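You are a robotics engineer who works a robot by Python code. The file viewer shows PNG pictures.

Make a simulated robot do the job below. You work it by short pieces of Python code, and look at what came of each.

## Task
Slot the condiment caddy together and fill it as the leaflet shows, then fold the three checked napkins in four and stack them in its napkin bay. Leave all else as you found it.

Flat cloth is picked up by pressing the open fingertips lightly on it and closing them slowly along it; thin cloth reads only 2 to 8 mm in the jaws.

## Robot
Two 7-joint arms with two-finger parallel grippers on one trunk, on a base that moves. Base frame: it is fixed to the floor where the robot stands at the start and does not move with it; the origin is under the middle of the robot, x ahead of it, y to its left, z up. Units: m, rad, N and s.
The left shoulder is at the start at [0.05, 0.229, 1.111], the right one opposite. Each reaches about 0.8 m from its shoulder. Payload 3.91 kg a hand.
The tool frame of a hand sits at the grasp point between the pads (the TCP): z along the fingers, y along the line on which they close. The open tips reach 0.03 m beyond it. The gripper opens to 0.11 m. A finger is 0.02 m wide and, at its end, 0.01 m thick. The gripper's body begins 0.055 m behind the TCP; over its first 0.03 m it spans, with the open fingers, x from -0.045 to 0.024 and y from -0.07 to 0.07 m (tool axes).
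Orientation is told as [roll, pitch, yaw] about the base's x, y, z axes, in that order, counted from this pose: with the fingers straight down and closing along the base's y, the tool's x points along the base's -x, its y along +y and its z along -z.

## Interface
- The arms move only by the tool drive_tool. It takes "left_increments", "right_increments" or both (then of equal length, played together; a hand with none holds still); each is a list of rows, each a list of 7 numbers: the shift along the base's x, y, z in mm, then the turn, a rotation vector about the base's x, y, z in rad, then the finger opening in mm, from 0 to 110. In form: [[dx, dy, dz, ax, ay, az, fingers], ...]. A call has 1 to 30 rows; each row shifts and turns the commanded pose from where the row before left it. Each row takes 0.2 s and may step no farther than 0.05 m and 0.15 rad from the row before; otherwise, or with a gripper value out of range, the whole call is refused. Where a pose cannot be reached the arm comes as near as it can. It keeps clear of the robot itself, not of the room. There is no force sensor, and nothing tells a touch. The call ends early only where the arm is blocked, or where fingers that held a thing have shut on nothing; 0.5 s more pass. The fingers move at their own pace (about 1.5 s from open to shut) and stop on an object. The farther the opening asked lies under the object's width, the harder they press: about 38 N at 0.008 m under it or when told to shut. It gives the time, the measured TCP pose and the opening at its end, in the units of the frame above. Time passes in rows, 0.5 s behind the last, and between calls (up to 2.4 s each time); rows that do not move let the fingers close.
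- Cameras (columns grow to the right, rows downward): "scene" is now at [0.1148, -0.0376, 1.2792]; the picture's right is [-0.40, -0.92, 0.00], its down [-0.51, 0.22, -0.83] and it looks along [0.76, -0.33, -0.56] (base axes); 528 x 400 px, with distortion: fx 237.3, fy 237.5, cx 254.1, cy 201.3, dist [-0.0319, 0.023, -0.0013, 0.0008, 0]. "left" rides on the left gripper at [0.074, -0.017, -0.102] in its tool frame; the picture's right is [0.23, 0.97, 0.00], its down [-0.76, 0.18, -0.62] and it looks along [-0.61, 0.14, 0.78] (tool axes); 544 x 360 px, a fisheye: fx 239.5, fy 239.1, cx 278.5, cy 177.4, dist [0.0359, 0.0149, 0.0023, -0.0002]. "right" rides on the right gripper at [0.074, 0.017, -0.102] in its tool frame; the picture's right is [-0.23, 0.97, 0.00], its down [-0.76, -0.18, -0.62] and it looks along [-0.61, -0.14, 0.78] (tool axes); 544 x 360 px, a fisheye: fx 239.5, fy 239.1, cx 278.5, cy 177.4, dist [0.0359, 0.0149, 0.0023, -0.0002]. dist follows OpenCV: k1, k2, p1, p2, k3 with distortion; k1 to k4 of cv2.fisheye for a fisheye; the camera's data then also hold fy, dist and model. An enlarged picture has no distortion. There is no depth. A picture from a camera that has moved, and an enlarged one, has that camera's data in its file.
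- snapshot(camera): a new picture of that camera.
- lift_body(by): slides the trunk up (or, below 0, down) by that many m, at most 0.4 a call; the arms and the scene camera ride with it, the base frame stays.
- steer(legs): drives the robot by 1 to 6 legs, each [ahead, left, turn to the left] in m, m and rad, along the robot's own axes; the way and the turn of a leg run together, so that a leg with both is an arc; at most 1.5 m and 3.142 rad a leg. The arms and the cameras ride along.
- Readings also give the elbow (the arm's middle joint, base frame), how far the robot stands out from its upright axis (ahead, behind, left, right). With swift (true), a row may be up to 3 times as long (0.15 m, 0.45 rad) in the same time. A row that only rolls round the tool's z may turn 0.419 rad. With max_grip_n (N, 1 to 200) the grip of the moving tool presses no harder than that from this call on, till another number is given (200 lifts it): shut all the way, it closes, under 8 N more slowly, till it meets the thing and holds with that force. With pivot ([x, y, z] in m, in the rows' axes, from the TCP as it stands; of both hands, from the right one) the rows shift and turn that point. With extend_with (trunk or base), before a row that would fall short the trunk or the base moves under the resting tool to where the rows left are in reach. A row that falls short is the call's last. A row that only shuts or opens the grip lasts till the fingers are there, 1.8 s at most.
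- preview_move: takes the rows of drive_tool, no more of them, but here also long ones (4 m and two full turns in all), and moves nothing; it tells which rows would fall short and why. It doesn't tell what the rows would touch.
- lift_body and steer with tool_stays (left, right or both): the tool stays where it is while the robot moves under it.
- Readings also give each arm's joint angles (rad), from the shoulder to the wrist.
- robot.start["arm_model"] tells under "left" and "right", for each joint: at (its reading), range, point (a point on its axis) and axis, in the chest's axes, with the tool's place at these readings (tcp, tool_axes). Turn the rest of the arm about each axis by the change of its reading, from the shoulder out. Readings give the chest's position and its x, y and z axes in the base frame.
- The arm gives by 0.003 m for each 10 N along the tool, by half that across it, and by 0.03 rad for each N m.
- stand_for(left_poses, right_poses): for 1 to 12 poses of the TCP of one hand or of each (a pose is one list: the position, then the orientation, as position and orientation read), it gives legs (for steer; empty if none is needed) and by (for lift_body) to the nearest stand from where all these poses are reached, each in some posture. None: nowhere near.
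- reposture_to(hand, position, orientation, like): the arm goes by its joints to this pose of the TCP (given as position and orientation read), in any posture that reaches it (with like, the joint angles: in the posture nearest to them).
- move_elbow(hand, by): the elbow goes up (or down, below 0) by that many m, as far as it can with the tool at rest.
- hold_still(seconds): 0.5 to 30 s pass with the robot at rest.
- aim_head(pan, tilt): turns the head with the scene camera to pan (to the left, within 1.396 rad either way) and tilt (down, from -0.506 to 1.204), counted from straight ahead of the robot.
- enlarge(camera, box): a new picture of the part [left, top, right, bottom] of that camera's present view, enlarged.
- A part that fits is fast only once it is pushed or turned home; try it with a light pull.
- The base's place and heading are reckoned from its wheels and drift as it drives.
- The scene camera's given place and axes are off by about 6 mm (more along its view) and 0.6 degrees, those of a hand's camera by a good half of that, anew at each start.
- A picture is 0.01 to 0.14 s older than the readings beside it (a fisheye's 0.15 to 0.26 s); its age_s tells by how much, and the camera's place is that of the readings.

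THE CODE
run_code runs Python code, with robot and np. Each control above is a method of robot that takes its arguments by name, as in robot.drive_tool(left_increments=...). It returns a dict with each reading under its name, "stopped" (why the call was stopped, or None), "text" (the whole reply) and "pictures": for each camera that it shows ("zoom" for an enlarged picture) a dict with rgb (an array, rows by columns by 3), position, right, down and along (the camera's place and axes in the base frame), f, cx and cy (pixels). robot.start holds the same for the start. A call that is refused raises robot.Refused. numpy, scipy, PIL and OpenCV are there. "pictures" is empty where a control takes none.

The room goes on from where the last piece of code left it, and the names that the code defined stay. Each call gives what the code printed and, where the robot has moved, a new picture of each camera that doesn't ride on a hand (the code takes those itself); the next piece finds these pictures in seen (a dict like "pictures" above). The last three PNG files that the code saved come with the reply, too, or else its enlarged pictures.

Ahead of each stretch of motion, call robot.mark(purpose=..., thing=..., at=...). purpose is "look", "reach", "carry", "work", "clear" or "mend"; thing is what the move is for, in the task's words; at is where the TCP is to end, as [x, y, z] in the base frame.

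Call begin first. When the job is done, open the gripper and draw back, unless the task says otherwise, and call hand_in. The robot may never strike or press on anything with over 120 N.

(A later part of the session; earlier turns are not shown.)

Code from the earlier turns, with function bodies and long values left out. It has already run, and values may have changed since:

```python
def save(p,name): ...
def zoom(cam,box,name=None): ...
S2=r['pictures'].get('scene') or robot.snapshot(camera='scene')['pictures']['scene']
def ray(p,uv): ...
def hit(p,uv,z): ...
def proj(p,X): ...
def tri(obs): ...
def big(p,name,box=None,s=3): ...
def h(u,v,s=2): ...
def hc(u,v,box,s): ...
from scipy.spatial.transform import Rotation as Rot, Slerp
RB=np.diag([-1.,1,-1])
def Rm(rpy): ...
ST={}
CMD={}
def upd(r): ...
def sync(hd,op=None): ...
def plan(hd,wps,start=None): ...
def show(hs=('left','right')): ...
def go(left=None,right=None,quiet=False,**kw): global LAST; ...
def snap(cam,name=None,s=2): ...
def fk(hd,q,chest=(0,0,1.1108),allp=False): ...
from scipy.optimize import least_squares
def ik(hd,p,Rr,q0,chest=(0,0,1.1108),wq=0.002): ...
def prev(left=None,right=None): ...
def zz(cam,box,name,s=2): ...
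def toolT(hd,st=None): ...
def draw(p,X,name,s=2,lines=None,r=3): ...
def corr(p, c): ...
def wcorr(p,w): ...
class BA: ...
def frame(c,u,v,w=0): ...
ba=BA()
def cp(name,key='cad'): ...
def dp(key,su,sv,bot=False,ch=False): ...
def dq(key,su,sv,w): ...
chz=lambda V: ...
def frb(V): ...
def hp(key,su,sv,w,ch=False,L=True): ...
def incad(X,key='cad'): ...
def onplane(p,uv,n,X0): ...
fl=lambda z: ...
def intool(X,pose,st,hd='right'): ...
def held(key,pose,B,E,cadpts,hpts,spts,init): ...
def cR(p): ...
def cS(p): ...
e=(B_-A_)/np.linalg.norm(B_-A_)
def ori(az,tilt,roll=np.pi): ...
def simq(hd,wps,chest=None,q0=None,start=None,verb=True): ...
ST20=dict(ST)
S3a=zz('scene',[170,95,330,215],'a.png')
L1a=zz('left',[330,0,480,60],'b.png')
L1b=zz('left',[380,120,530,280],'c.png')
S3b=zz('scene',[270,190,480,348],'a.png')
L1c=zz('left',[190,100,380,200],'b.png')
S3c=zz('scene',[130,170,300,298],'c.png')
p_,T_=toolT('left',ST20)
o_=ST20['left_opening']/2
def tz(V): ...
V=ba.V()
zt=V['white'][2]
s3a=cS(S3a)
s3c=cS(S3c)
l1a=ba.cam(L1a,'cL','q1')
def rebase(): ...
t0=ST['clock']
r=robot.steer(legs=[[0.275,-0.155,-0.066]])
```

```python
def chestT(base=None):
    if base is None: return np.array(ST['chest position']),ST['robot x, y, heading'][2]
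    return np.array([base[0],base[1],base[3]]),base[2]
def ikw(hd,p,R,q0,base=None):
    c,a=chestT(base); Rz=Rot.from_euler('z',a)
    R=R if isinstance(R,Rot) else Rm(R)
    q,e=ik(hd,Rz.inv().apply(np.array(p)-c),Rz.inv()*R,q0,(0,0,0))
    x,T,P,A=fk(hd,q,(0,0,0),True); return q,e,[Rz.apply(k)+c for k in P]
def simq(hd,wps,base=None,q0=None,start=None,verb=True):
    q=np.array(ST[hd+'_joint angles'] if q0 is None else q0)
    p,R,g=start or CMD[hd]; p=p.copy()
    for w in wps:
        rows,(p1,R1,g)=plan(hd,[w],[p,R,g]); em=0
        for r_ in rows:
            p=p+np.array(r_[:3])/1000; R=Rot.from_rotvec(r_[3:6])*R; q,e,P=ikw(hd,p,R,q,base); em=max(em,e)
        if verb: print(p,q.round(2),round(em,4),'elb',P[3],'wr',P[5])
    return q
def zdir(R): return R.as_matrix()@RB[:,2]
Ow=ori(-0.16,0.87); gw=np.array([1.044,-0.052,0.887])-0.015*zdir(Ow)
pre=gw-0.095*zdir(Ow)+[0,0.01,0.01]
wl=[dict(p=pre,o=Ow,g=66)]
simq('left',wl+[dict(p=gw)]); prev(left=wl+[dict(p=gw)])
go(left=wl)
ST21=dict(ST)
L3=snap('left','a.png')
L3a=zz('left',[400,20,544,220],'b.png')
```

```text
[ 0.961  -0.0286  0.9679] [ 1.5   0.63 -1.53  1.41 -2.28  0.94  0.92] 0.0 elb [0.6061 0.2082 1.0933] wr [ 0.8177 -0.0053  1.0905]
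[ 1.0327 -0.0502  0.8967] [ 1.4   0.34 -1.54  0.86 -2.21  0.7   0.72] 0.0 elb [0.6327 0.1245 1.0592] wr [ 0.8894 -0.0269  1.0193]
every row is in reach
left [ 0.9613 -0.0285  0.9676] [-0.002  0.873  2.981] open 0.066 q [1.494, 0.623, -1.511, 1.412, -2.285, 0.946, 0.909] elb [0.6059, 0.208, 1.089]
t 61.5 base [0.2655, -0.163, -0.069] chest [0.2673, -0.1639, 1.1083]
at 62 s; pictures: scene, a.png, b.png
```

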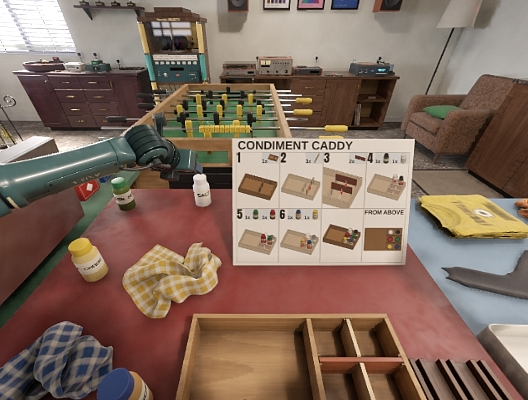

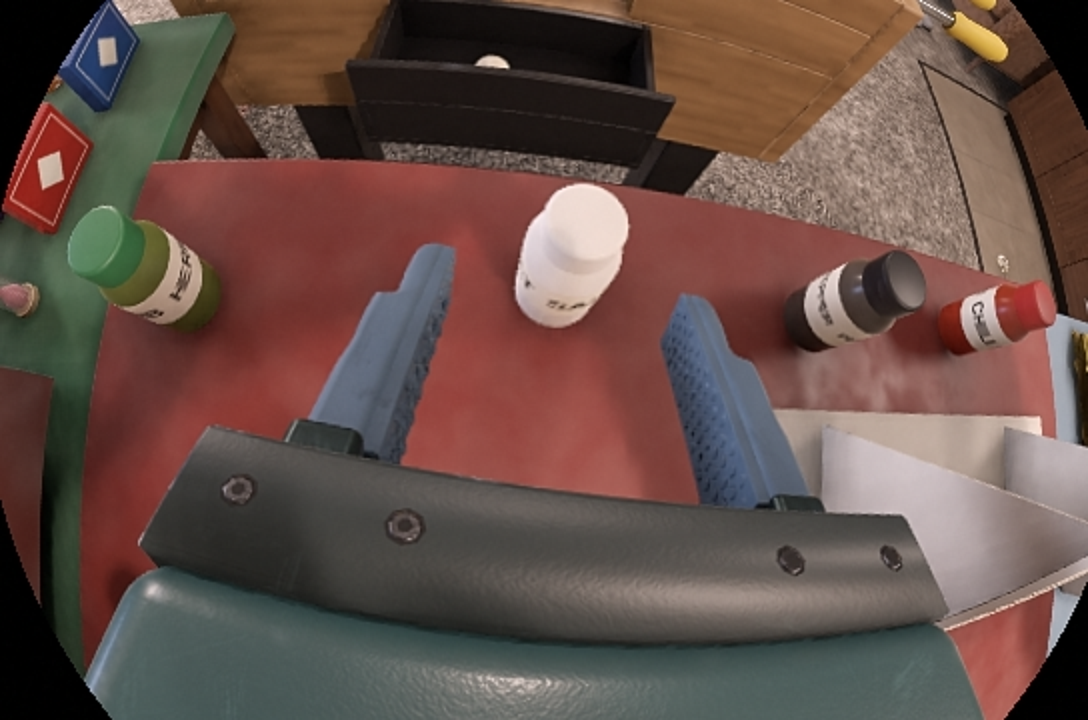

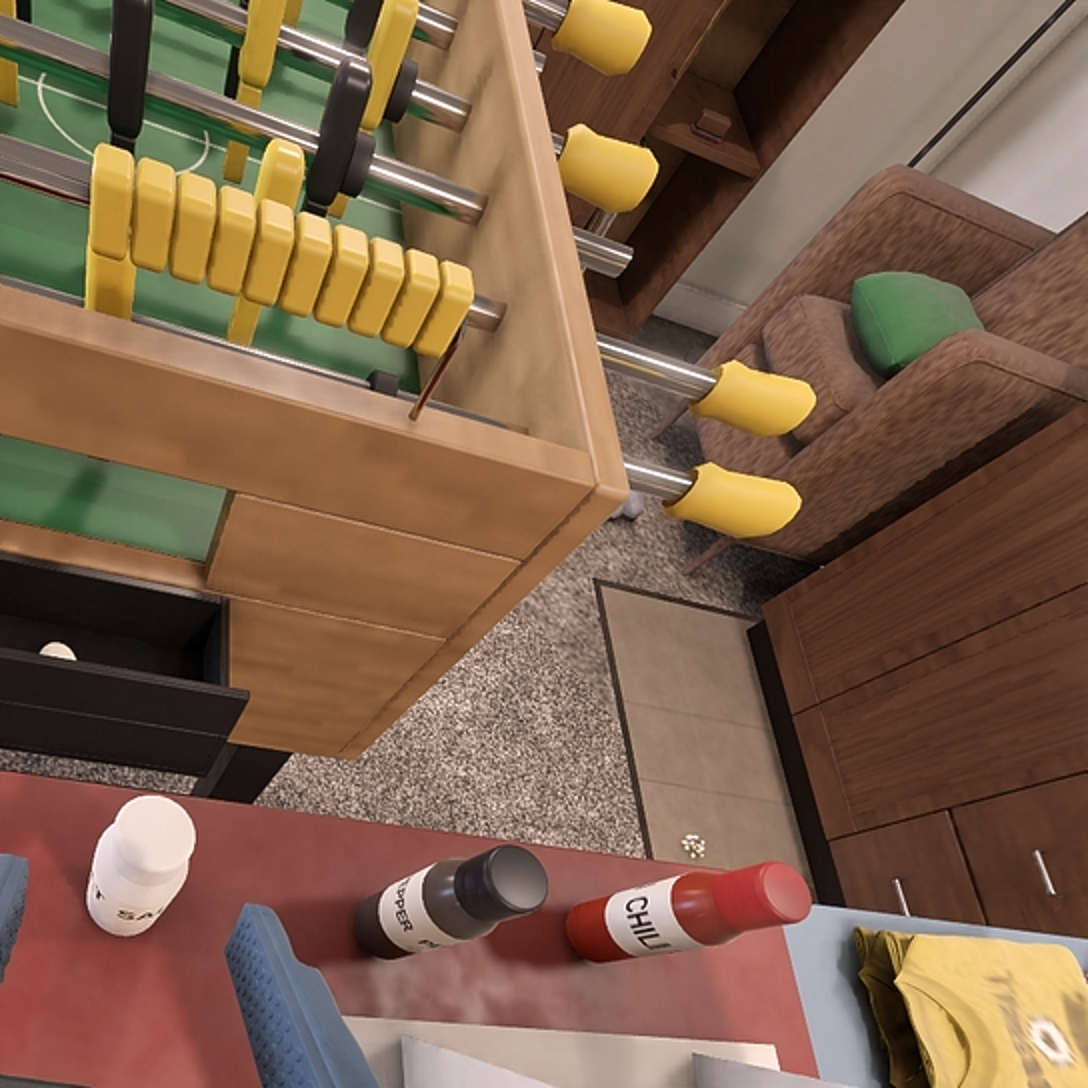

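```python
R4=snap('right','a.png')
L3b=zz('left',[380,130,544,320],'b.png')
L3c=zz('left',[0,40,130,300],'c.png')
```

```text
at 62 s; pictures: a.png, b.png, c.png
```

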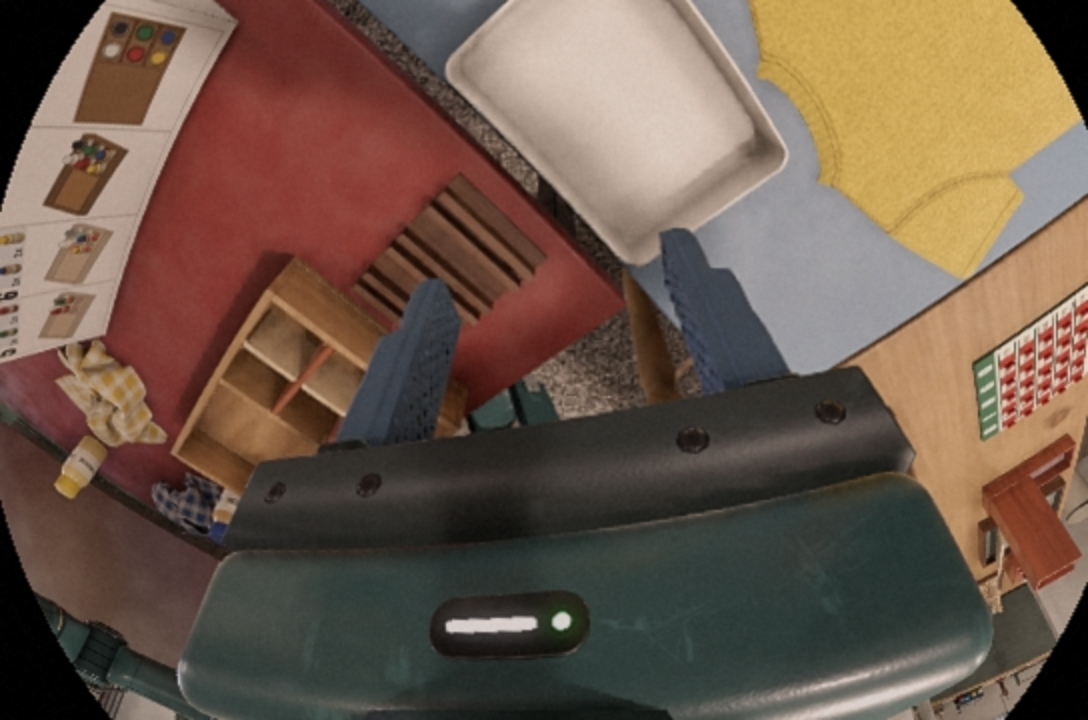

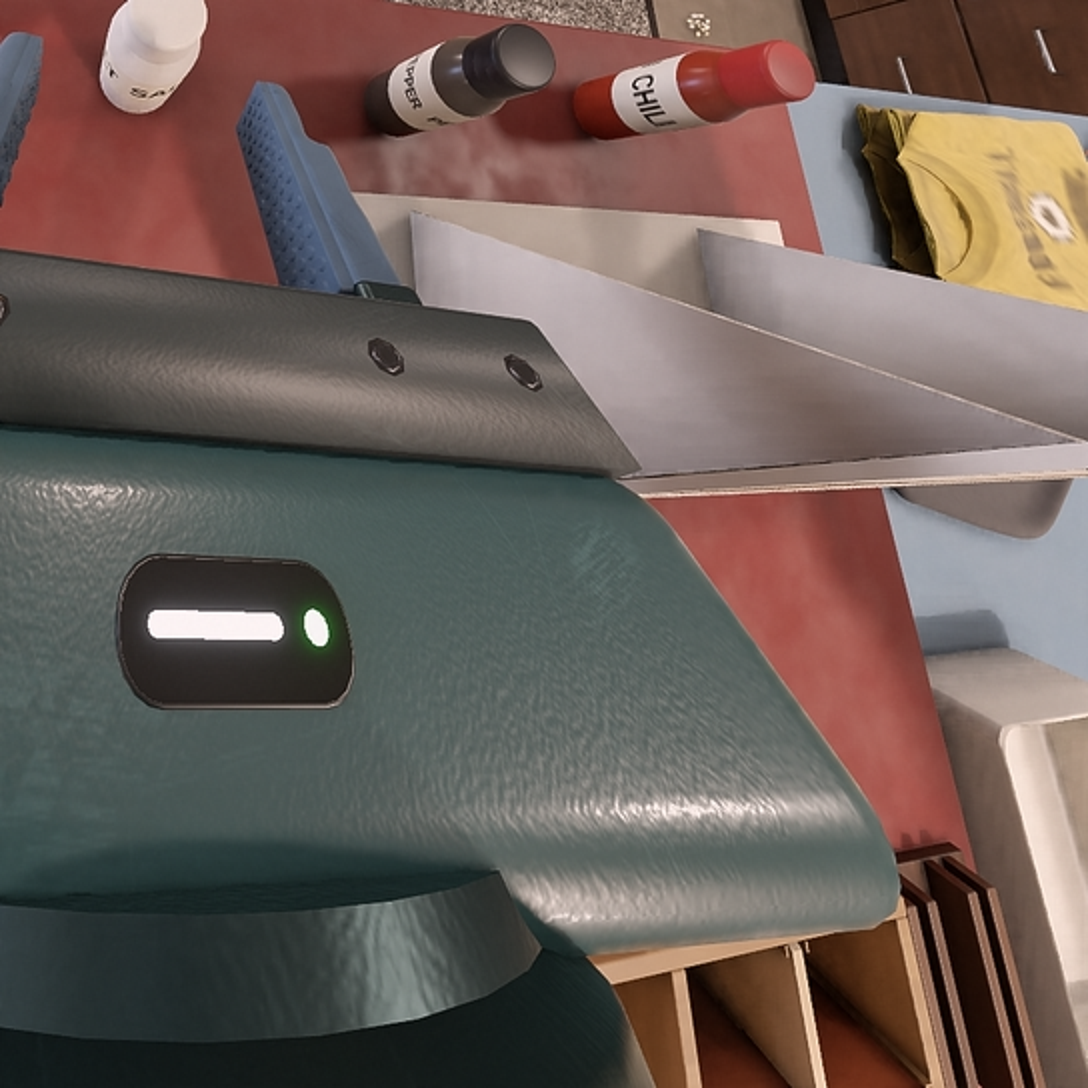

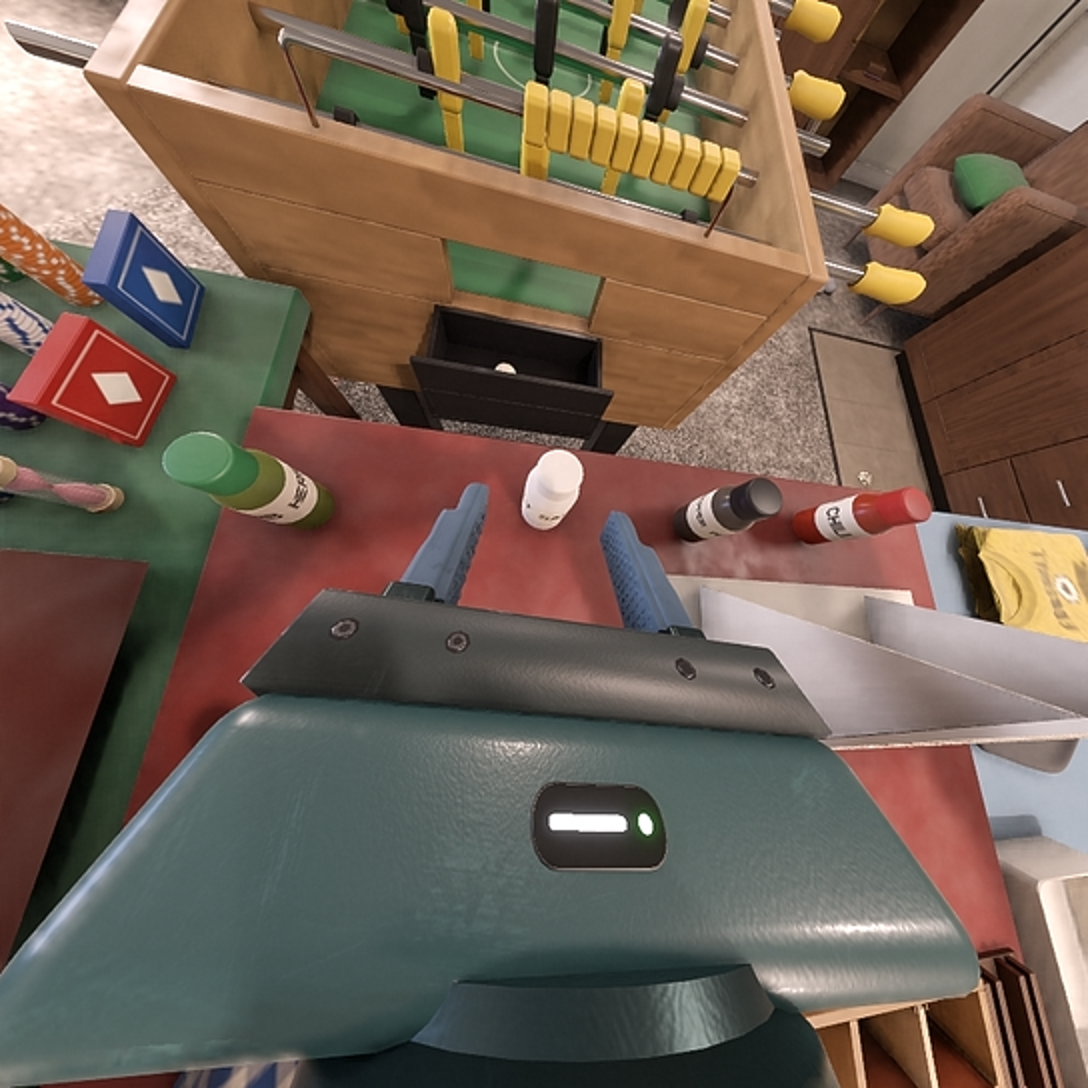

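```python
S4=snap('scene'); S4a=zz('scene',[60,120,250,263],'c.png')
robot.mark(purpose='look',thing='the third napkin',at=list(ST['left_position']))
r=robot.aim_head(pan=-0.7,tilt=0.78); upd(r)
S5=snap('scene','a.png')
print(hit(cS(S2),(235,166),0.8))
uv=proj(cS(S5),hit(cS(S2),(235,166),0.8))[0]; print(uv)
S5a=zz('scene',[int(uv[0]-44),int(max(0,uv[1]-40)),int(uv[0]+44),int(max(0,uv[1]-40))+66],'b.png')
```

```text
[ 0.8566 -1.102   0.8   ]
[320.6428 114.5365]
at 63 s; pictures: scene, c.png, a.png, b.png
```

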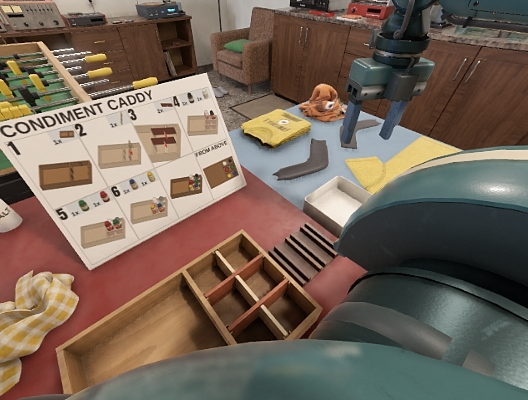

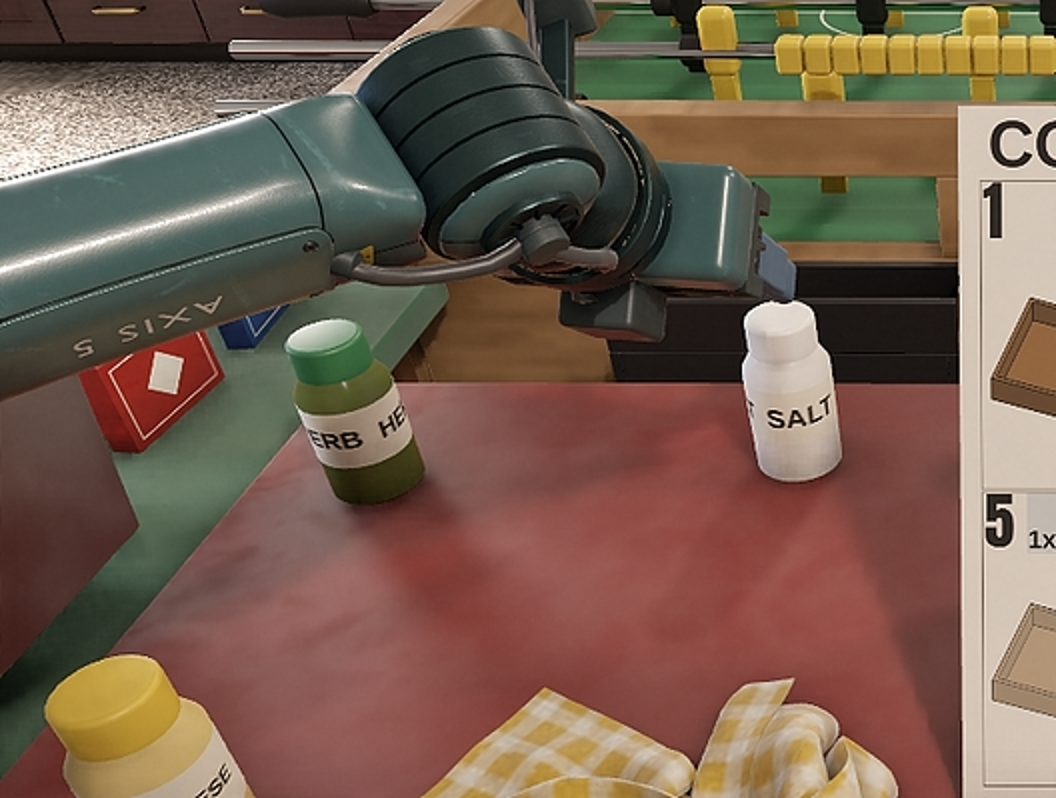

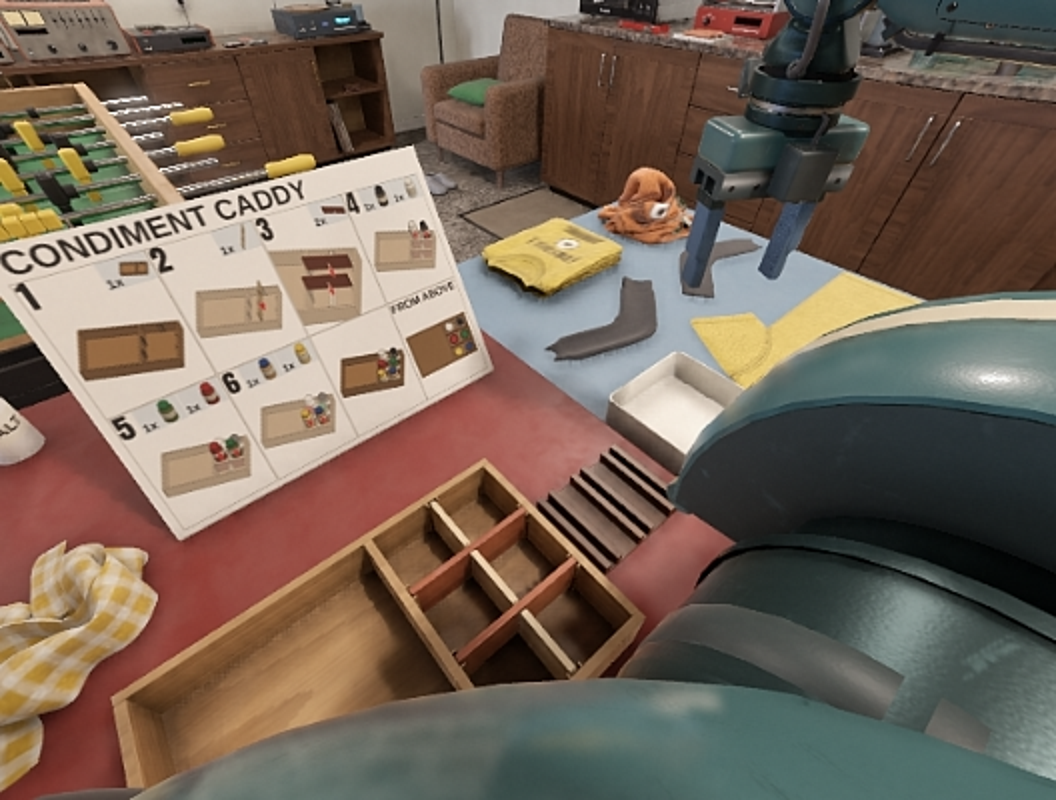

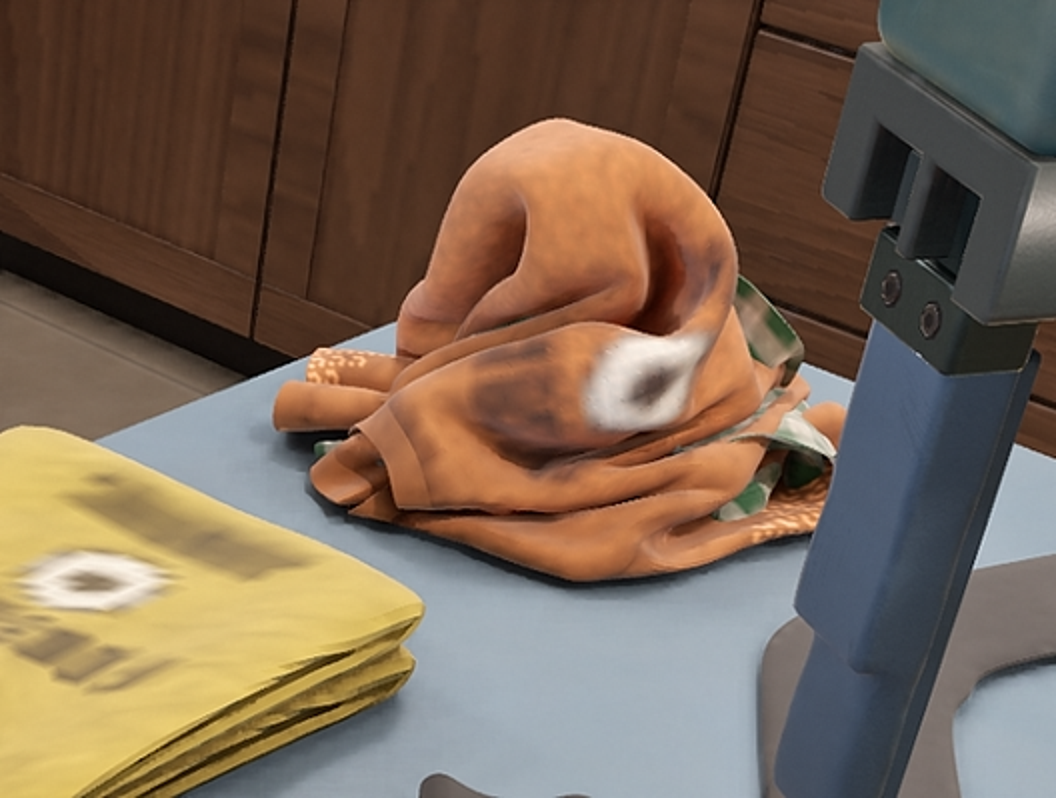

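```python
L3d=zz('left',[200,70,370,190],'a.png')
L3e=zz('left',[385,100,535,200],'b.png')
S5b=zz('scene',[170,215,340,343],'c.png')
```

```text
at 63 s; pictures: a.png, b.png, c.png
```

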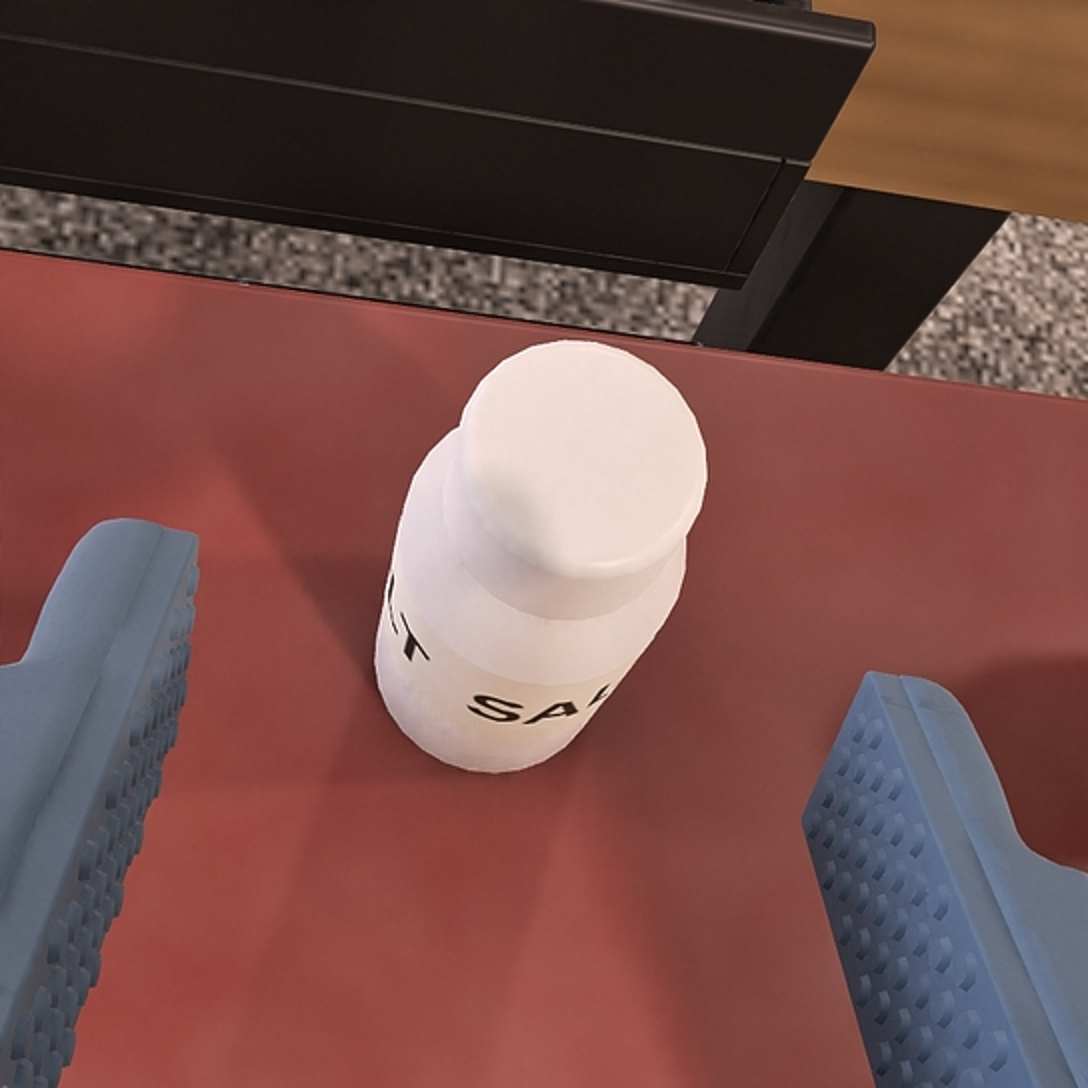

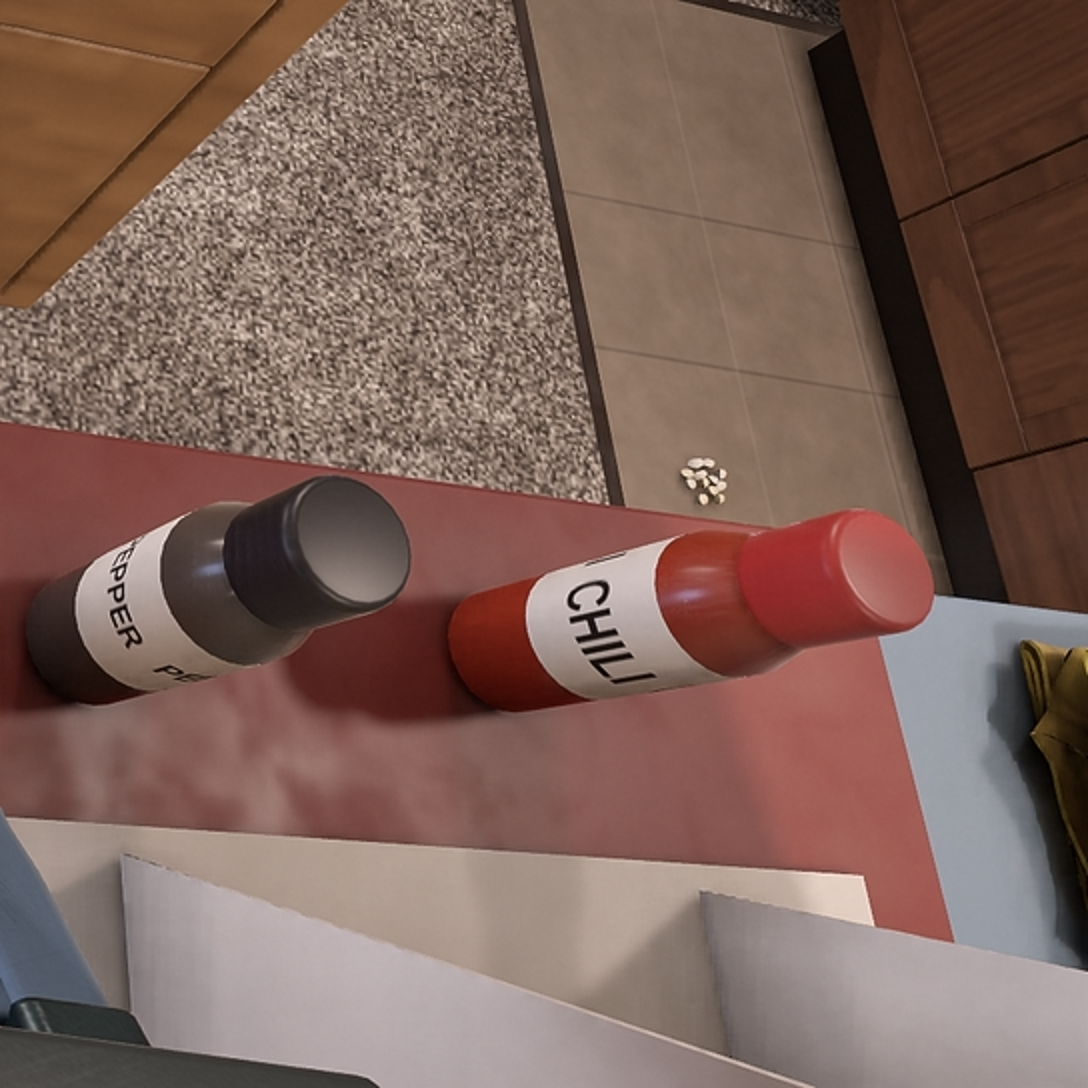

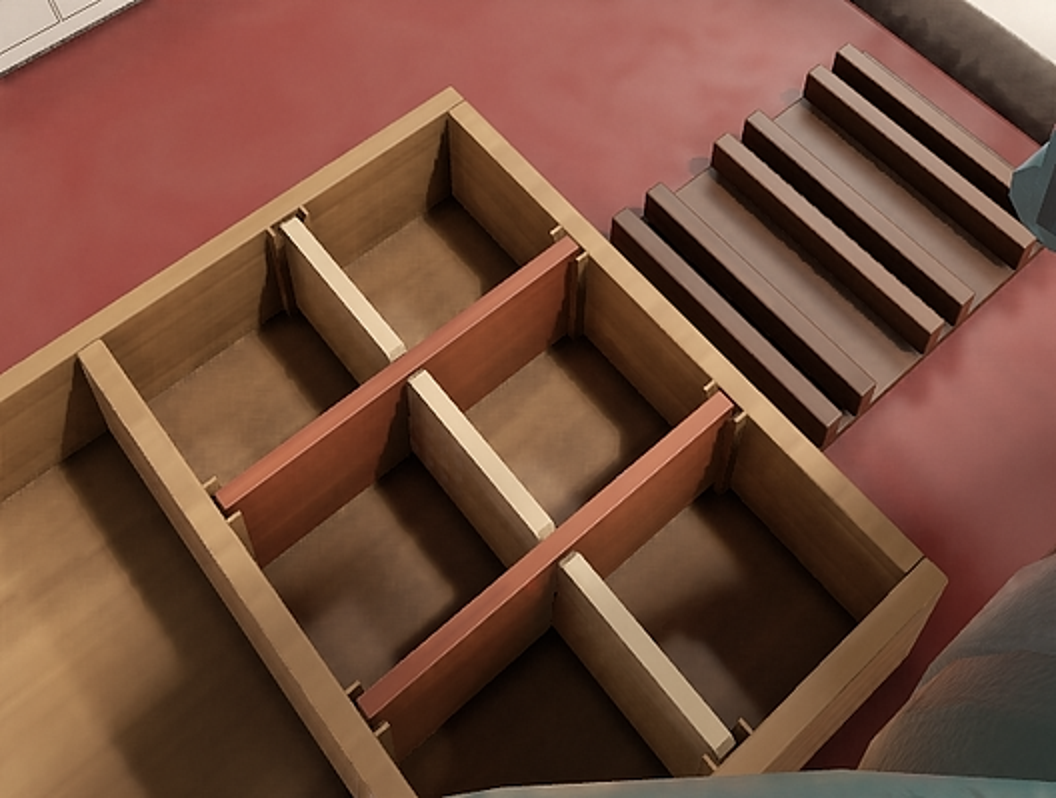

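```python
def cL(p): return corr(p,ba.V()['cL'])
l3d=cL(L3d); l3e=cL(L3e)
p_,T_=toolT('left',ST21); o_=ST21['left_opening']/2
print((proj(l3d,[p_+T_@np.array(X) for X in([.01,-o_,.03],[.01,o_,.03],[-.01,o_,.03])])+.5)*2-.5,'seen (198,535),(868,672),(803,822)')
def circ(p,uvs,z):
    P=hit(p,[h(*u) for u in uvs],z)[:,:2]; A=np.c_[2*P,np.ones(len(P))]; s=np.linalg.lstsq(A,(P**2).sum(1),rcond=None)[0]
    return s[:2],2*np.sqrt(s[2]+s[0]**2+s[1]**2)
for z in(0.89,0.895,0.90): print(z,'white',circ(l3d,[(575,340),(650,367),(706,470),(680,540),(600,580),(500,540),(461,450),(490,375)],z-0.001),'black',circ(l3e,[(330,476),(385,500),(410,560),(375,610),(320,590),(285,530)],z-.001),'red',circ(l3e,[(855,509),(905,530),(934,590),(900,633),(850,610),(820,550)],z-.001))
print('white base',circ(l3d,[(376,680),(400,730),(440,760),(495,772),(550,757),(580,730)],0.80))
print('tri',tri([(l3d,h(583,459)),(cS(S4a),h(780,318))]))
print('plate',hit(l3e,h(863,876),0.80),hit(l3e,h(8,817),0.80),'gusset',hit(l3e,h(122,854),0.80),hit(l3e,h(700,891),0.80),'tab',hit(l3e,h(880,640),0.798),hit(l3e,h(953,940),0.798))
def cadfit(p,D,z=None,verb=True):
    V=dict(ba.V()); c0=V['cad'].copy()
    def f(x):
        V['c']=x; return np.r_[np.concatenate([proj(p,cp(k,'c')(V))[0]-h(*uv) for k,uv in D.items()]),(x[3]-(z or c0[3]))/(0.0005 if z else 0.05)]
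    s=least_squares(f,c0,x_scale=0.01)
    if verb: print('cad',s.x,'rms',np.sqrt((s.fun**2).mean()))
    return s.x
CAD=cadfit(cS(S5b),{'FRo':(452,86),'FRi':(449,111),'NRo':(947,579),'NRi':(903,578),'FMr':(100,339),'FMl':(78,356),'fl':(268,229),'fr':(301,206),'r1':(560,226),'r2':(584,252),'r3':(712,381),'r4':(744,413)})
print(V['cad'])
```

```text
[[208.3453 532.5411]
 [864.6714 664.9965]
 [795.9948 819.5939]] seen (198,535),(868,672),(803,822)
0.89 white (array([ 1.0404, -0.0536]), np.float64(0.03906334312802181)) black (array([ 1.0281, -0.2524]), np.float64(0.03856926371811048)) red (array([ 1.0285, -0.4433]), np.float64(0.04196885377704759))
0.895 white (array([ 1.0378, -0.0524]), np.float64(0.03804887534716235)) black (array([ 1.0258, -0.246 ]), np.float64(0.03756762708804975)) red (array([ 1.0262, -0.4319]), np.float64(0.04087893042315905))
0.9 white (array([ 1.0352, -0.0512]), np.float64(0.03703440756631228)) black (array([ 1.0236, -0.2396]), np.float64(0.03656599045782529)) red (array([ 1.0239, -0.4206]), np.float64(0.03978900706927789))
white base (array([ 1.0378, -0.0524]), np.float64(0.049604442771731164))
tri (array([ 1.0375, -0.053 ,  0.8961]), [0.0015, 0.0015])
plate [ 0.9354 -0.5853  0.8   ] [ 0.9605 -0.2046  0.8   ] gusset [ 0.9475 -0.2469  0.8   ] [ 0.9308 -0.499   0.8   ] tab [ 1.037 -0.638  0.798] [ 0.909  -0.6285  0.798 ]
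cad [ 0.4981 -0.3498 -0.0703  0.8518] rms 0.7677238476560188
[ 0.5043 -0.3505 -0.0665  0.8531]
at 63 s; pictures: none, as the robot has not moved
```

```python
def cell(i,j,c=None): return frame(CAD if c is None else c,0.0675*i,0.034*j)
TILT=0.80
Ow=ori(-0.16,TILT); gp=np.array([1.0378,-0.0524,0.887]); gw=gp-0.014*zdir(Ow)
Op=ori(-1.2,TILT); cw=cell(1,1); print(cw)
def tcp_for(xy,z,O,off=0.014): return np.array([xy[0],xy[1],z])-off*zdir(O)
app=[dict(p=gw-0.04*zdir(Ow),o=Ow,g=58,v=25),dict(p=gw,v=14)]
carry=[dict(p=gw+[-0.004,0,0.03],v=15),dict(p=gw+[-0.05,0.01,0.08]),dict(p=[0.80,-0.03,0.99],o=ori(-0.35,TILT)),dict(p=[0.66,-0.15,0.99],o=ori(-0.85,TILT)),dict(p=tcp_for(cw,0.965,Op),o=Op)]
simq('left',app+carry+[dict(p=tcp_for(cw,0.893,Op))]); prev(left=app+carry+[dict(p=tcp_for(cw,0.893,Op))])
```

```text
[ 0.5678 -0.3206  0.8518]
[ 0.9996 -0.0462  0.9246] [ 1.45  0.45 -1.52  1.1  -2.19  0.87  0.76] 0.0 elb [0.6264 0.1576 1.0745] wr [ 0.8651 -0.0244  1.0571]
[ 1.0279 -0.0508  0.8968] [ 1.41  0.32 -1.51  0.84 -2.13  0.77  0.64] 0.0 elb [0.6343 0.1203 1.0609] wr [ 0.8934 -0.0289  1.0292]
[ 1.0239 -0.0508  0.9268] [ 1.45  0.35 -1.5   0.91 -2.12  0.83  0.65] 0.0 elb [0.6343 0.1294 1.0751] wr [ 0.8894 -0.0289  1.0592]
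[ 0.9779 -0.0408  0.9768] [ 1.53  0.53 -1.5   1.26 -2.16  0.99  0.79] 0.0 elb [0.6194 0.1812 1.0982] wr [ 0.8434 -0.0189  1.1092]
[ 0.8  -0.03  0.99] [ 1.54  0.95 -1.48  2.08 -2.2   1.13  0.98] 0.0 elb [0.5447 0.2885 1.1031] wr [0.6721 0.0168 1.1224]
[ 0.66 -0.15  0.99] [ 1.54  0.8  -1.48  2.39 -2.16  1.1   0.95] 0.0 elb [0.5778 0.2524 1.1032] wr [ 0.5702 -0.0476  1.1224]
[ 0.5642 -0.3113  0.9748] [ 1.52  0.22 -1.54  2.23 -2.25  1.13  1.01] 0.0 elb [0.6422 0.0878 1.0925] wr [ 0.5149 -0.1842  1.1072]
[ 0.5642 -0.3113  0.9028] [ 1.36  0.23 -1.68  2.19 -2.49  1.07  1.03] 0.0 elb [0.6354 0.0911 1.0434] wr [ 0.5149 -0.1842  1.0352]
every row is in reach
at 63 s; pictures: scene
```

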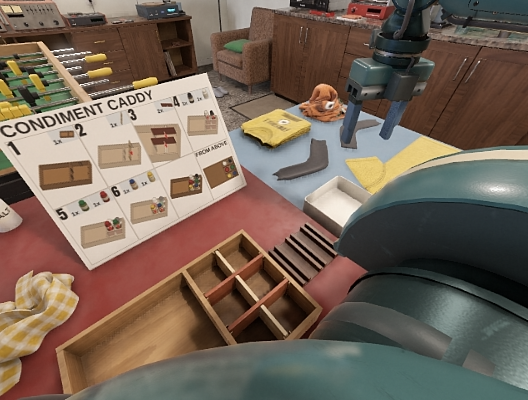

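```python
robot.mark(purpose='reach',thing='the white salt jar',at=list(gw))
go(left=app)
L4=zz('left',[200,70,370,190],'a.png')
print(circ(cL(L4),[(575,340),(650,367),(706,470)],0.894))
```

```text
left [ 1.0283 -0.0507  0.8967] [0.    0.807 2.983] open 0.058 q [1.405, 0.321, -1.508, 0.843, -2.143, 0.768, 0.641] elb [0.6339, 0.12, 1.06]
t 64.6 base [0.2655, -0.163, -0.069] chest [0.2674, -0.1638, 1.1083]
(array([ 1.0659, -0.0561]), np.float64(0.02381714776388436))
at 65 s; pictures: scene, a.png
```

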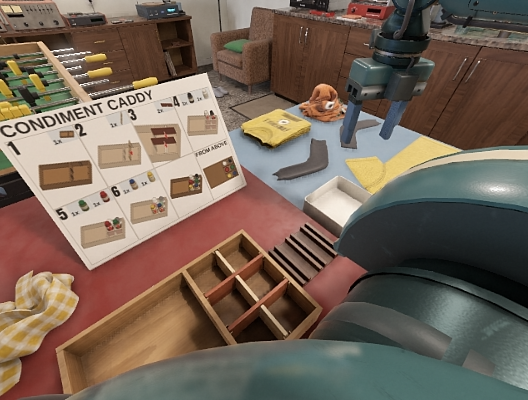

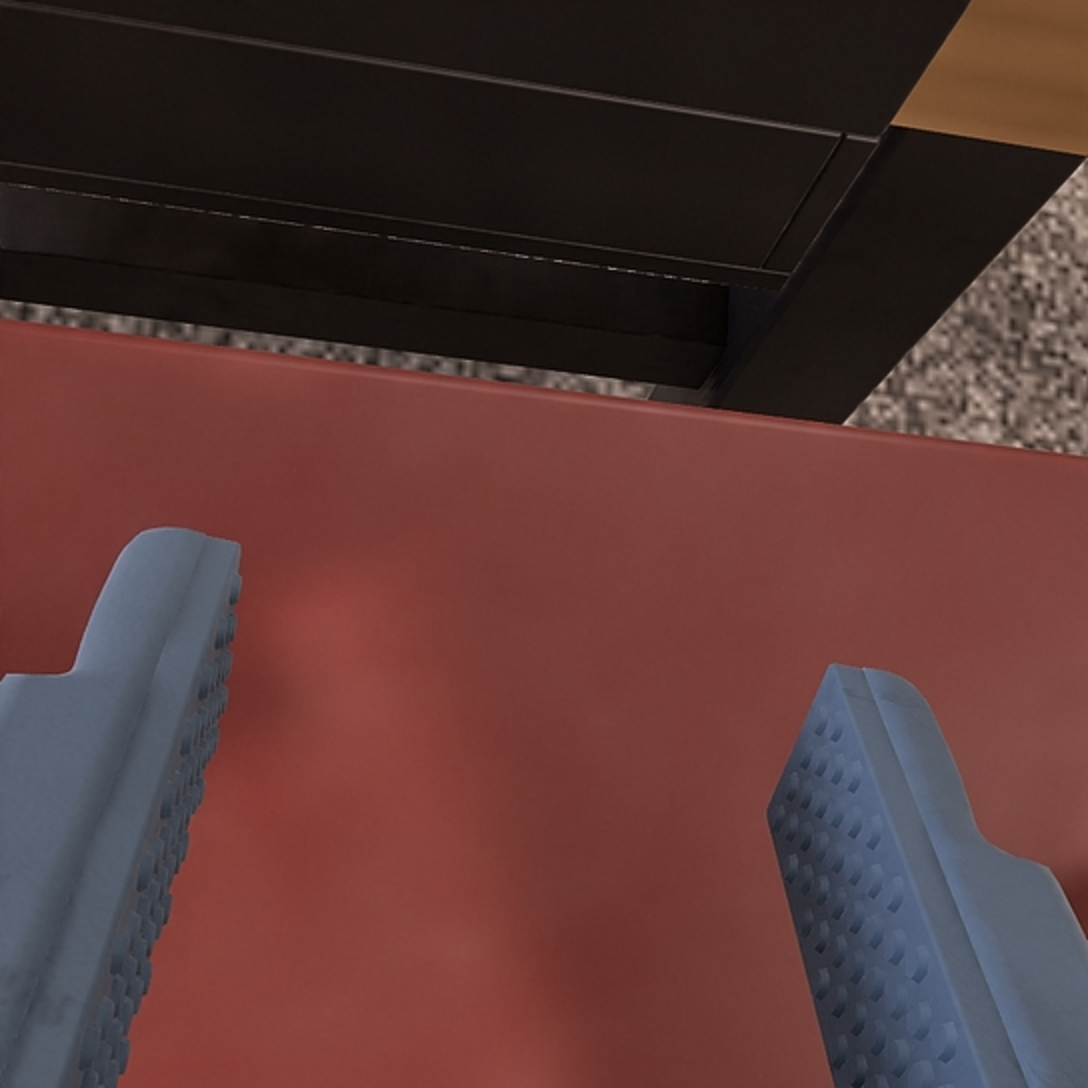

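```python
L4f=snap('left','a.png')
S6=zz('scene',[0,140,130,260],'b.png')
print(proj(cS(S5),[[1.0378,-0.0524,0.85],ST['left_position']]))
print({k:v for k,v in L4f.items() if k!='rgb'})
```

```text
[[ -7.9041 210.1436]
 [-26.9761 197.9786]]
{'position': array([ 1.008 , -0.0297,  1.019 ]), 'right': array([ 0.0003, -0.9866,  0.1635]), 'down': array([-0.9929, -0.0198, -0.1174]), 'along': array([ 0.119 , -0.1623, -0.9795]), 'f': 239.5, 'cx': 278.5, 'cy': 177.4, 'fy': 239.1, 'dist': array([ 0.0359,  0.0149,  0.0023, -0.0002]), 'model': 'fisheye', 'age_s': 0.258}
at 65 s; pictures: a.png, b.png
```

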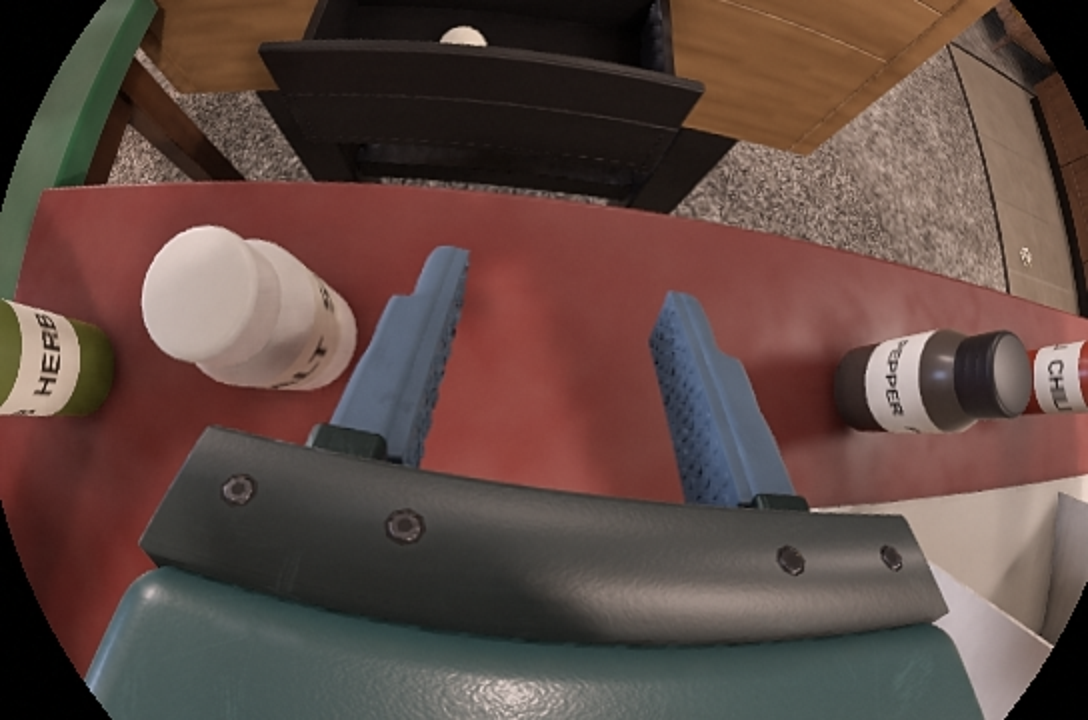

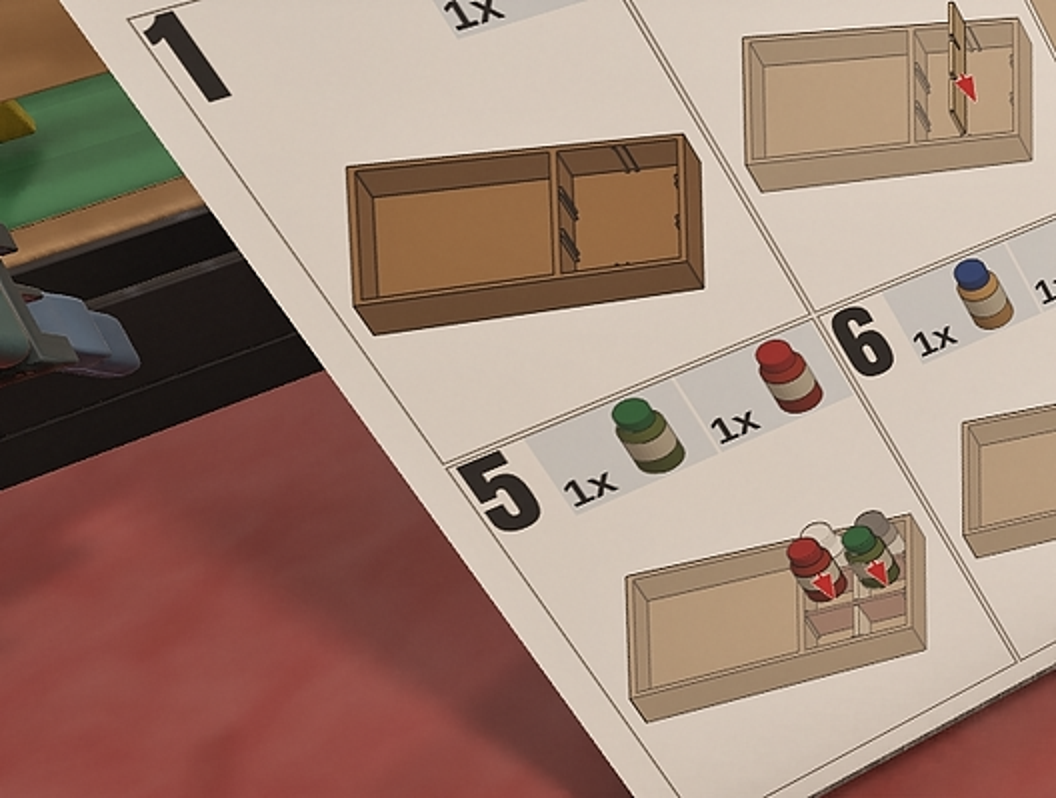

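```python
big(seen['scene'],'c.png',(0,100,200,300),4)
L4a=zz('left',[50,80,220,220],'a.png')
L4b=zz('left',[400,130,544,260],'b.png')
print(hit(cL(L4f),h(200,294),0.895),hit(cL(L4f),h(1011,374),0.895))
```

```text
[1.0452 0.0478 0.895 ] [ 1.0253 -0.2403  0.895 ]
at 65 s; pictures: c.png, a.png, b.png
```

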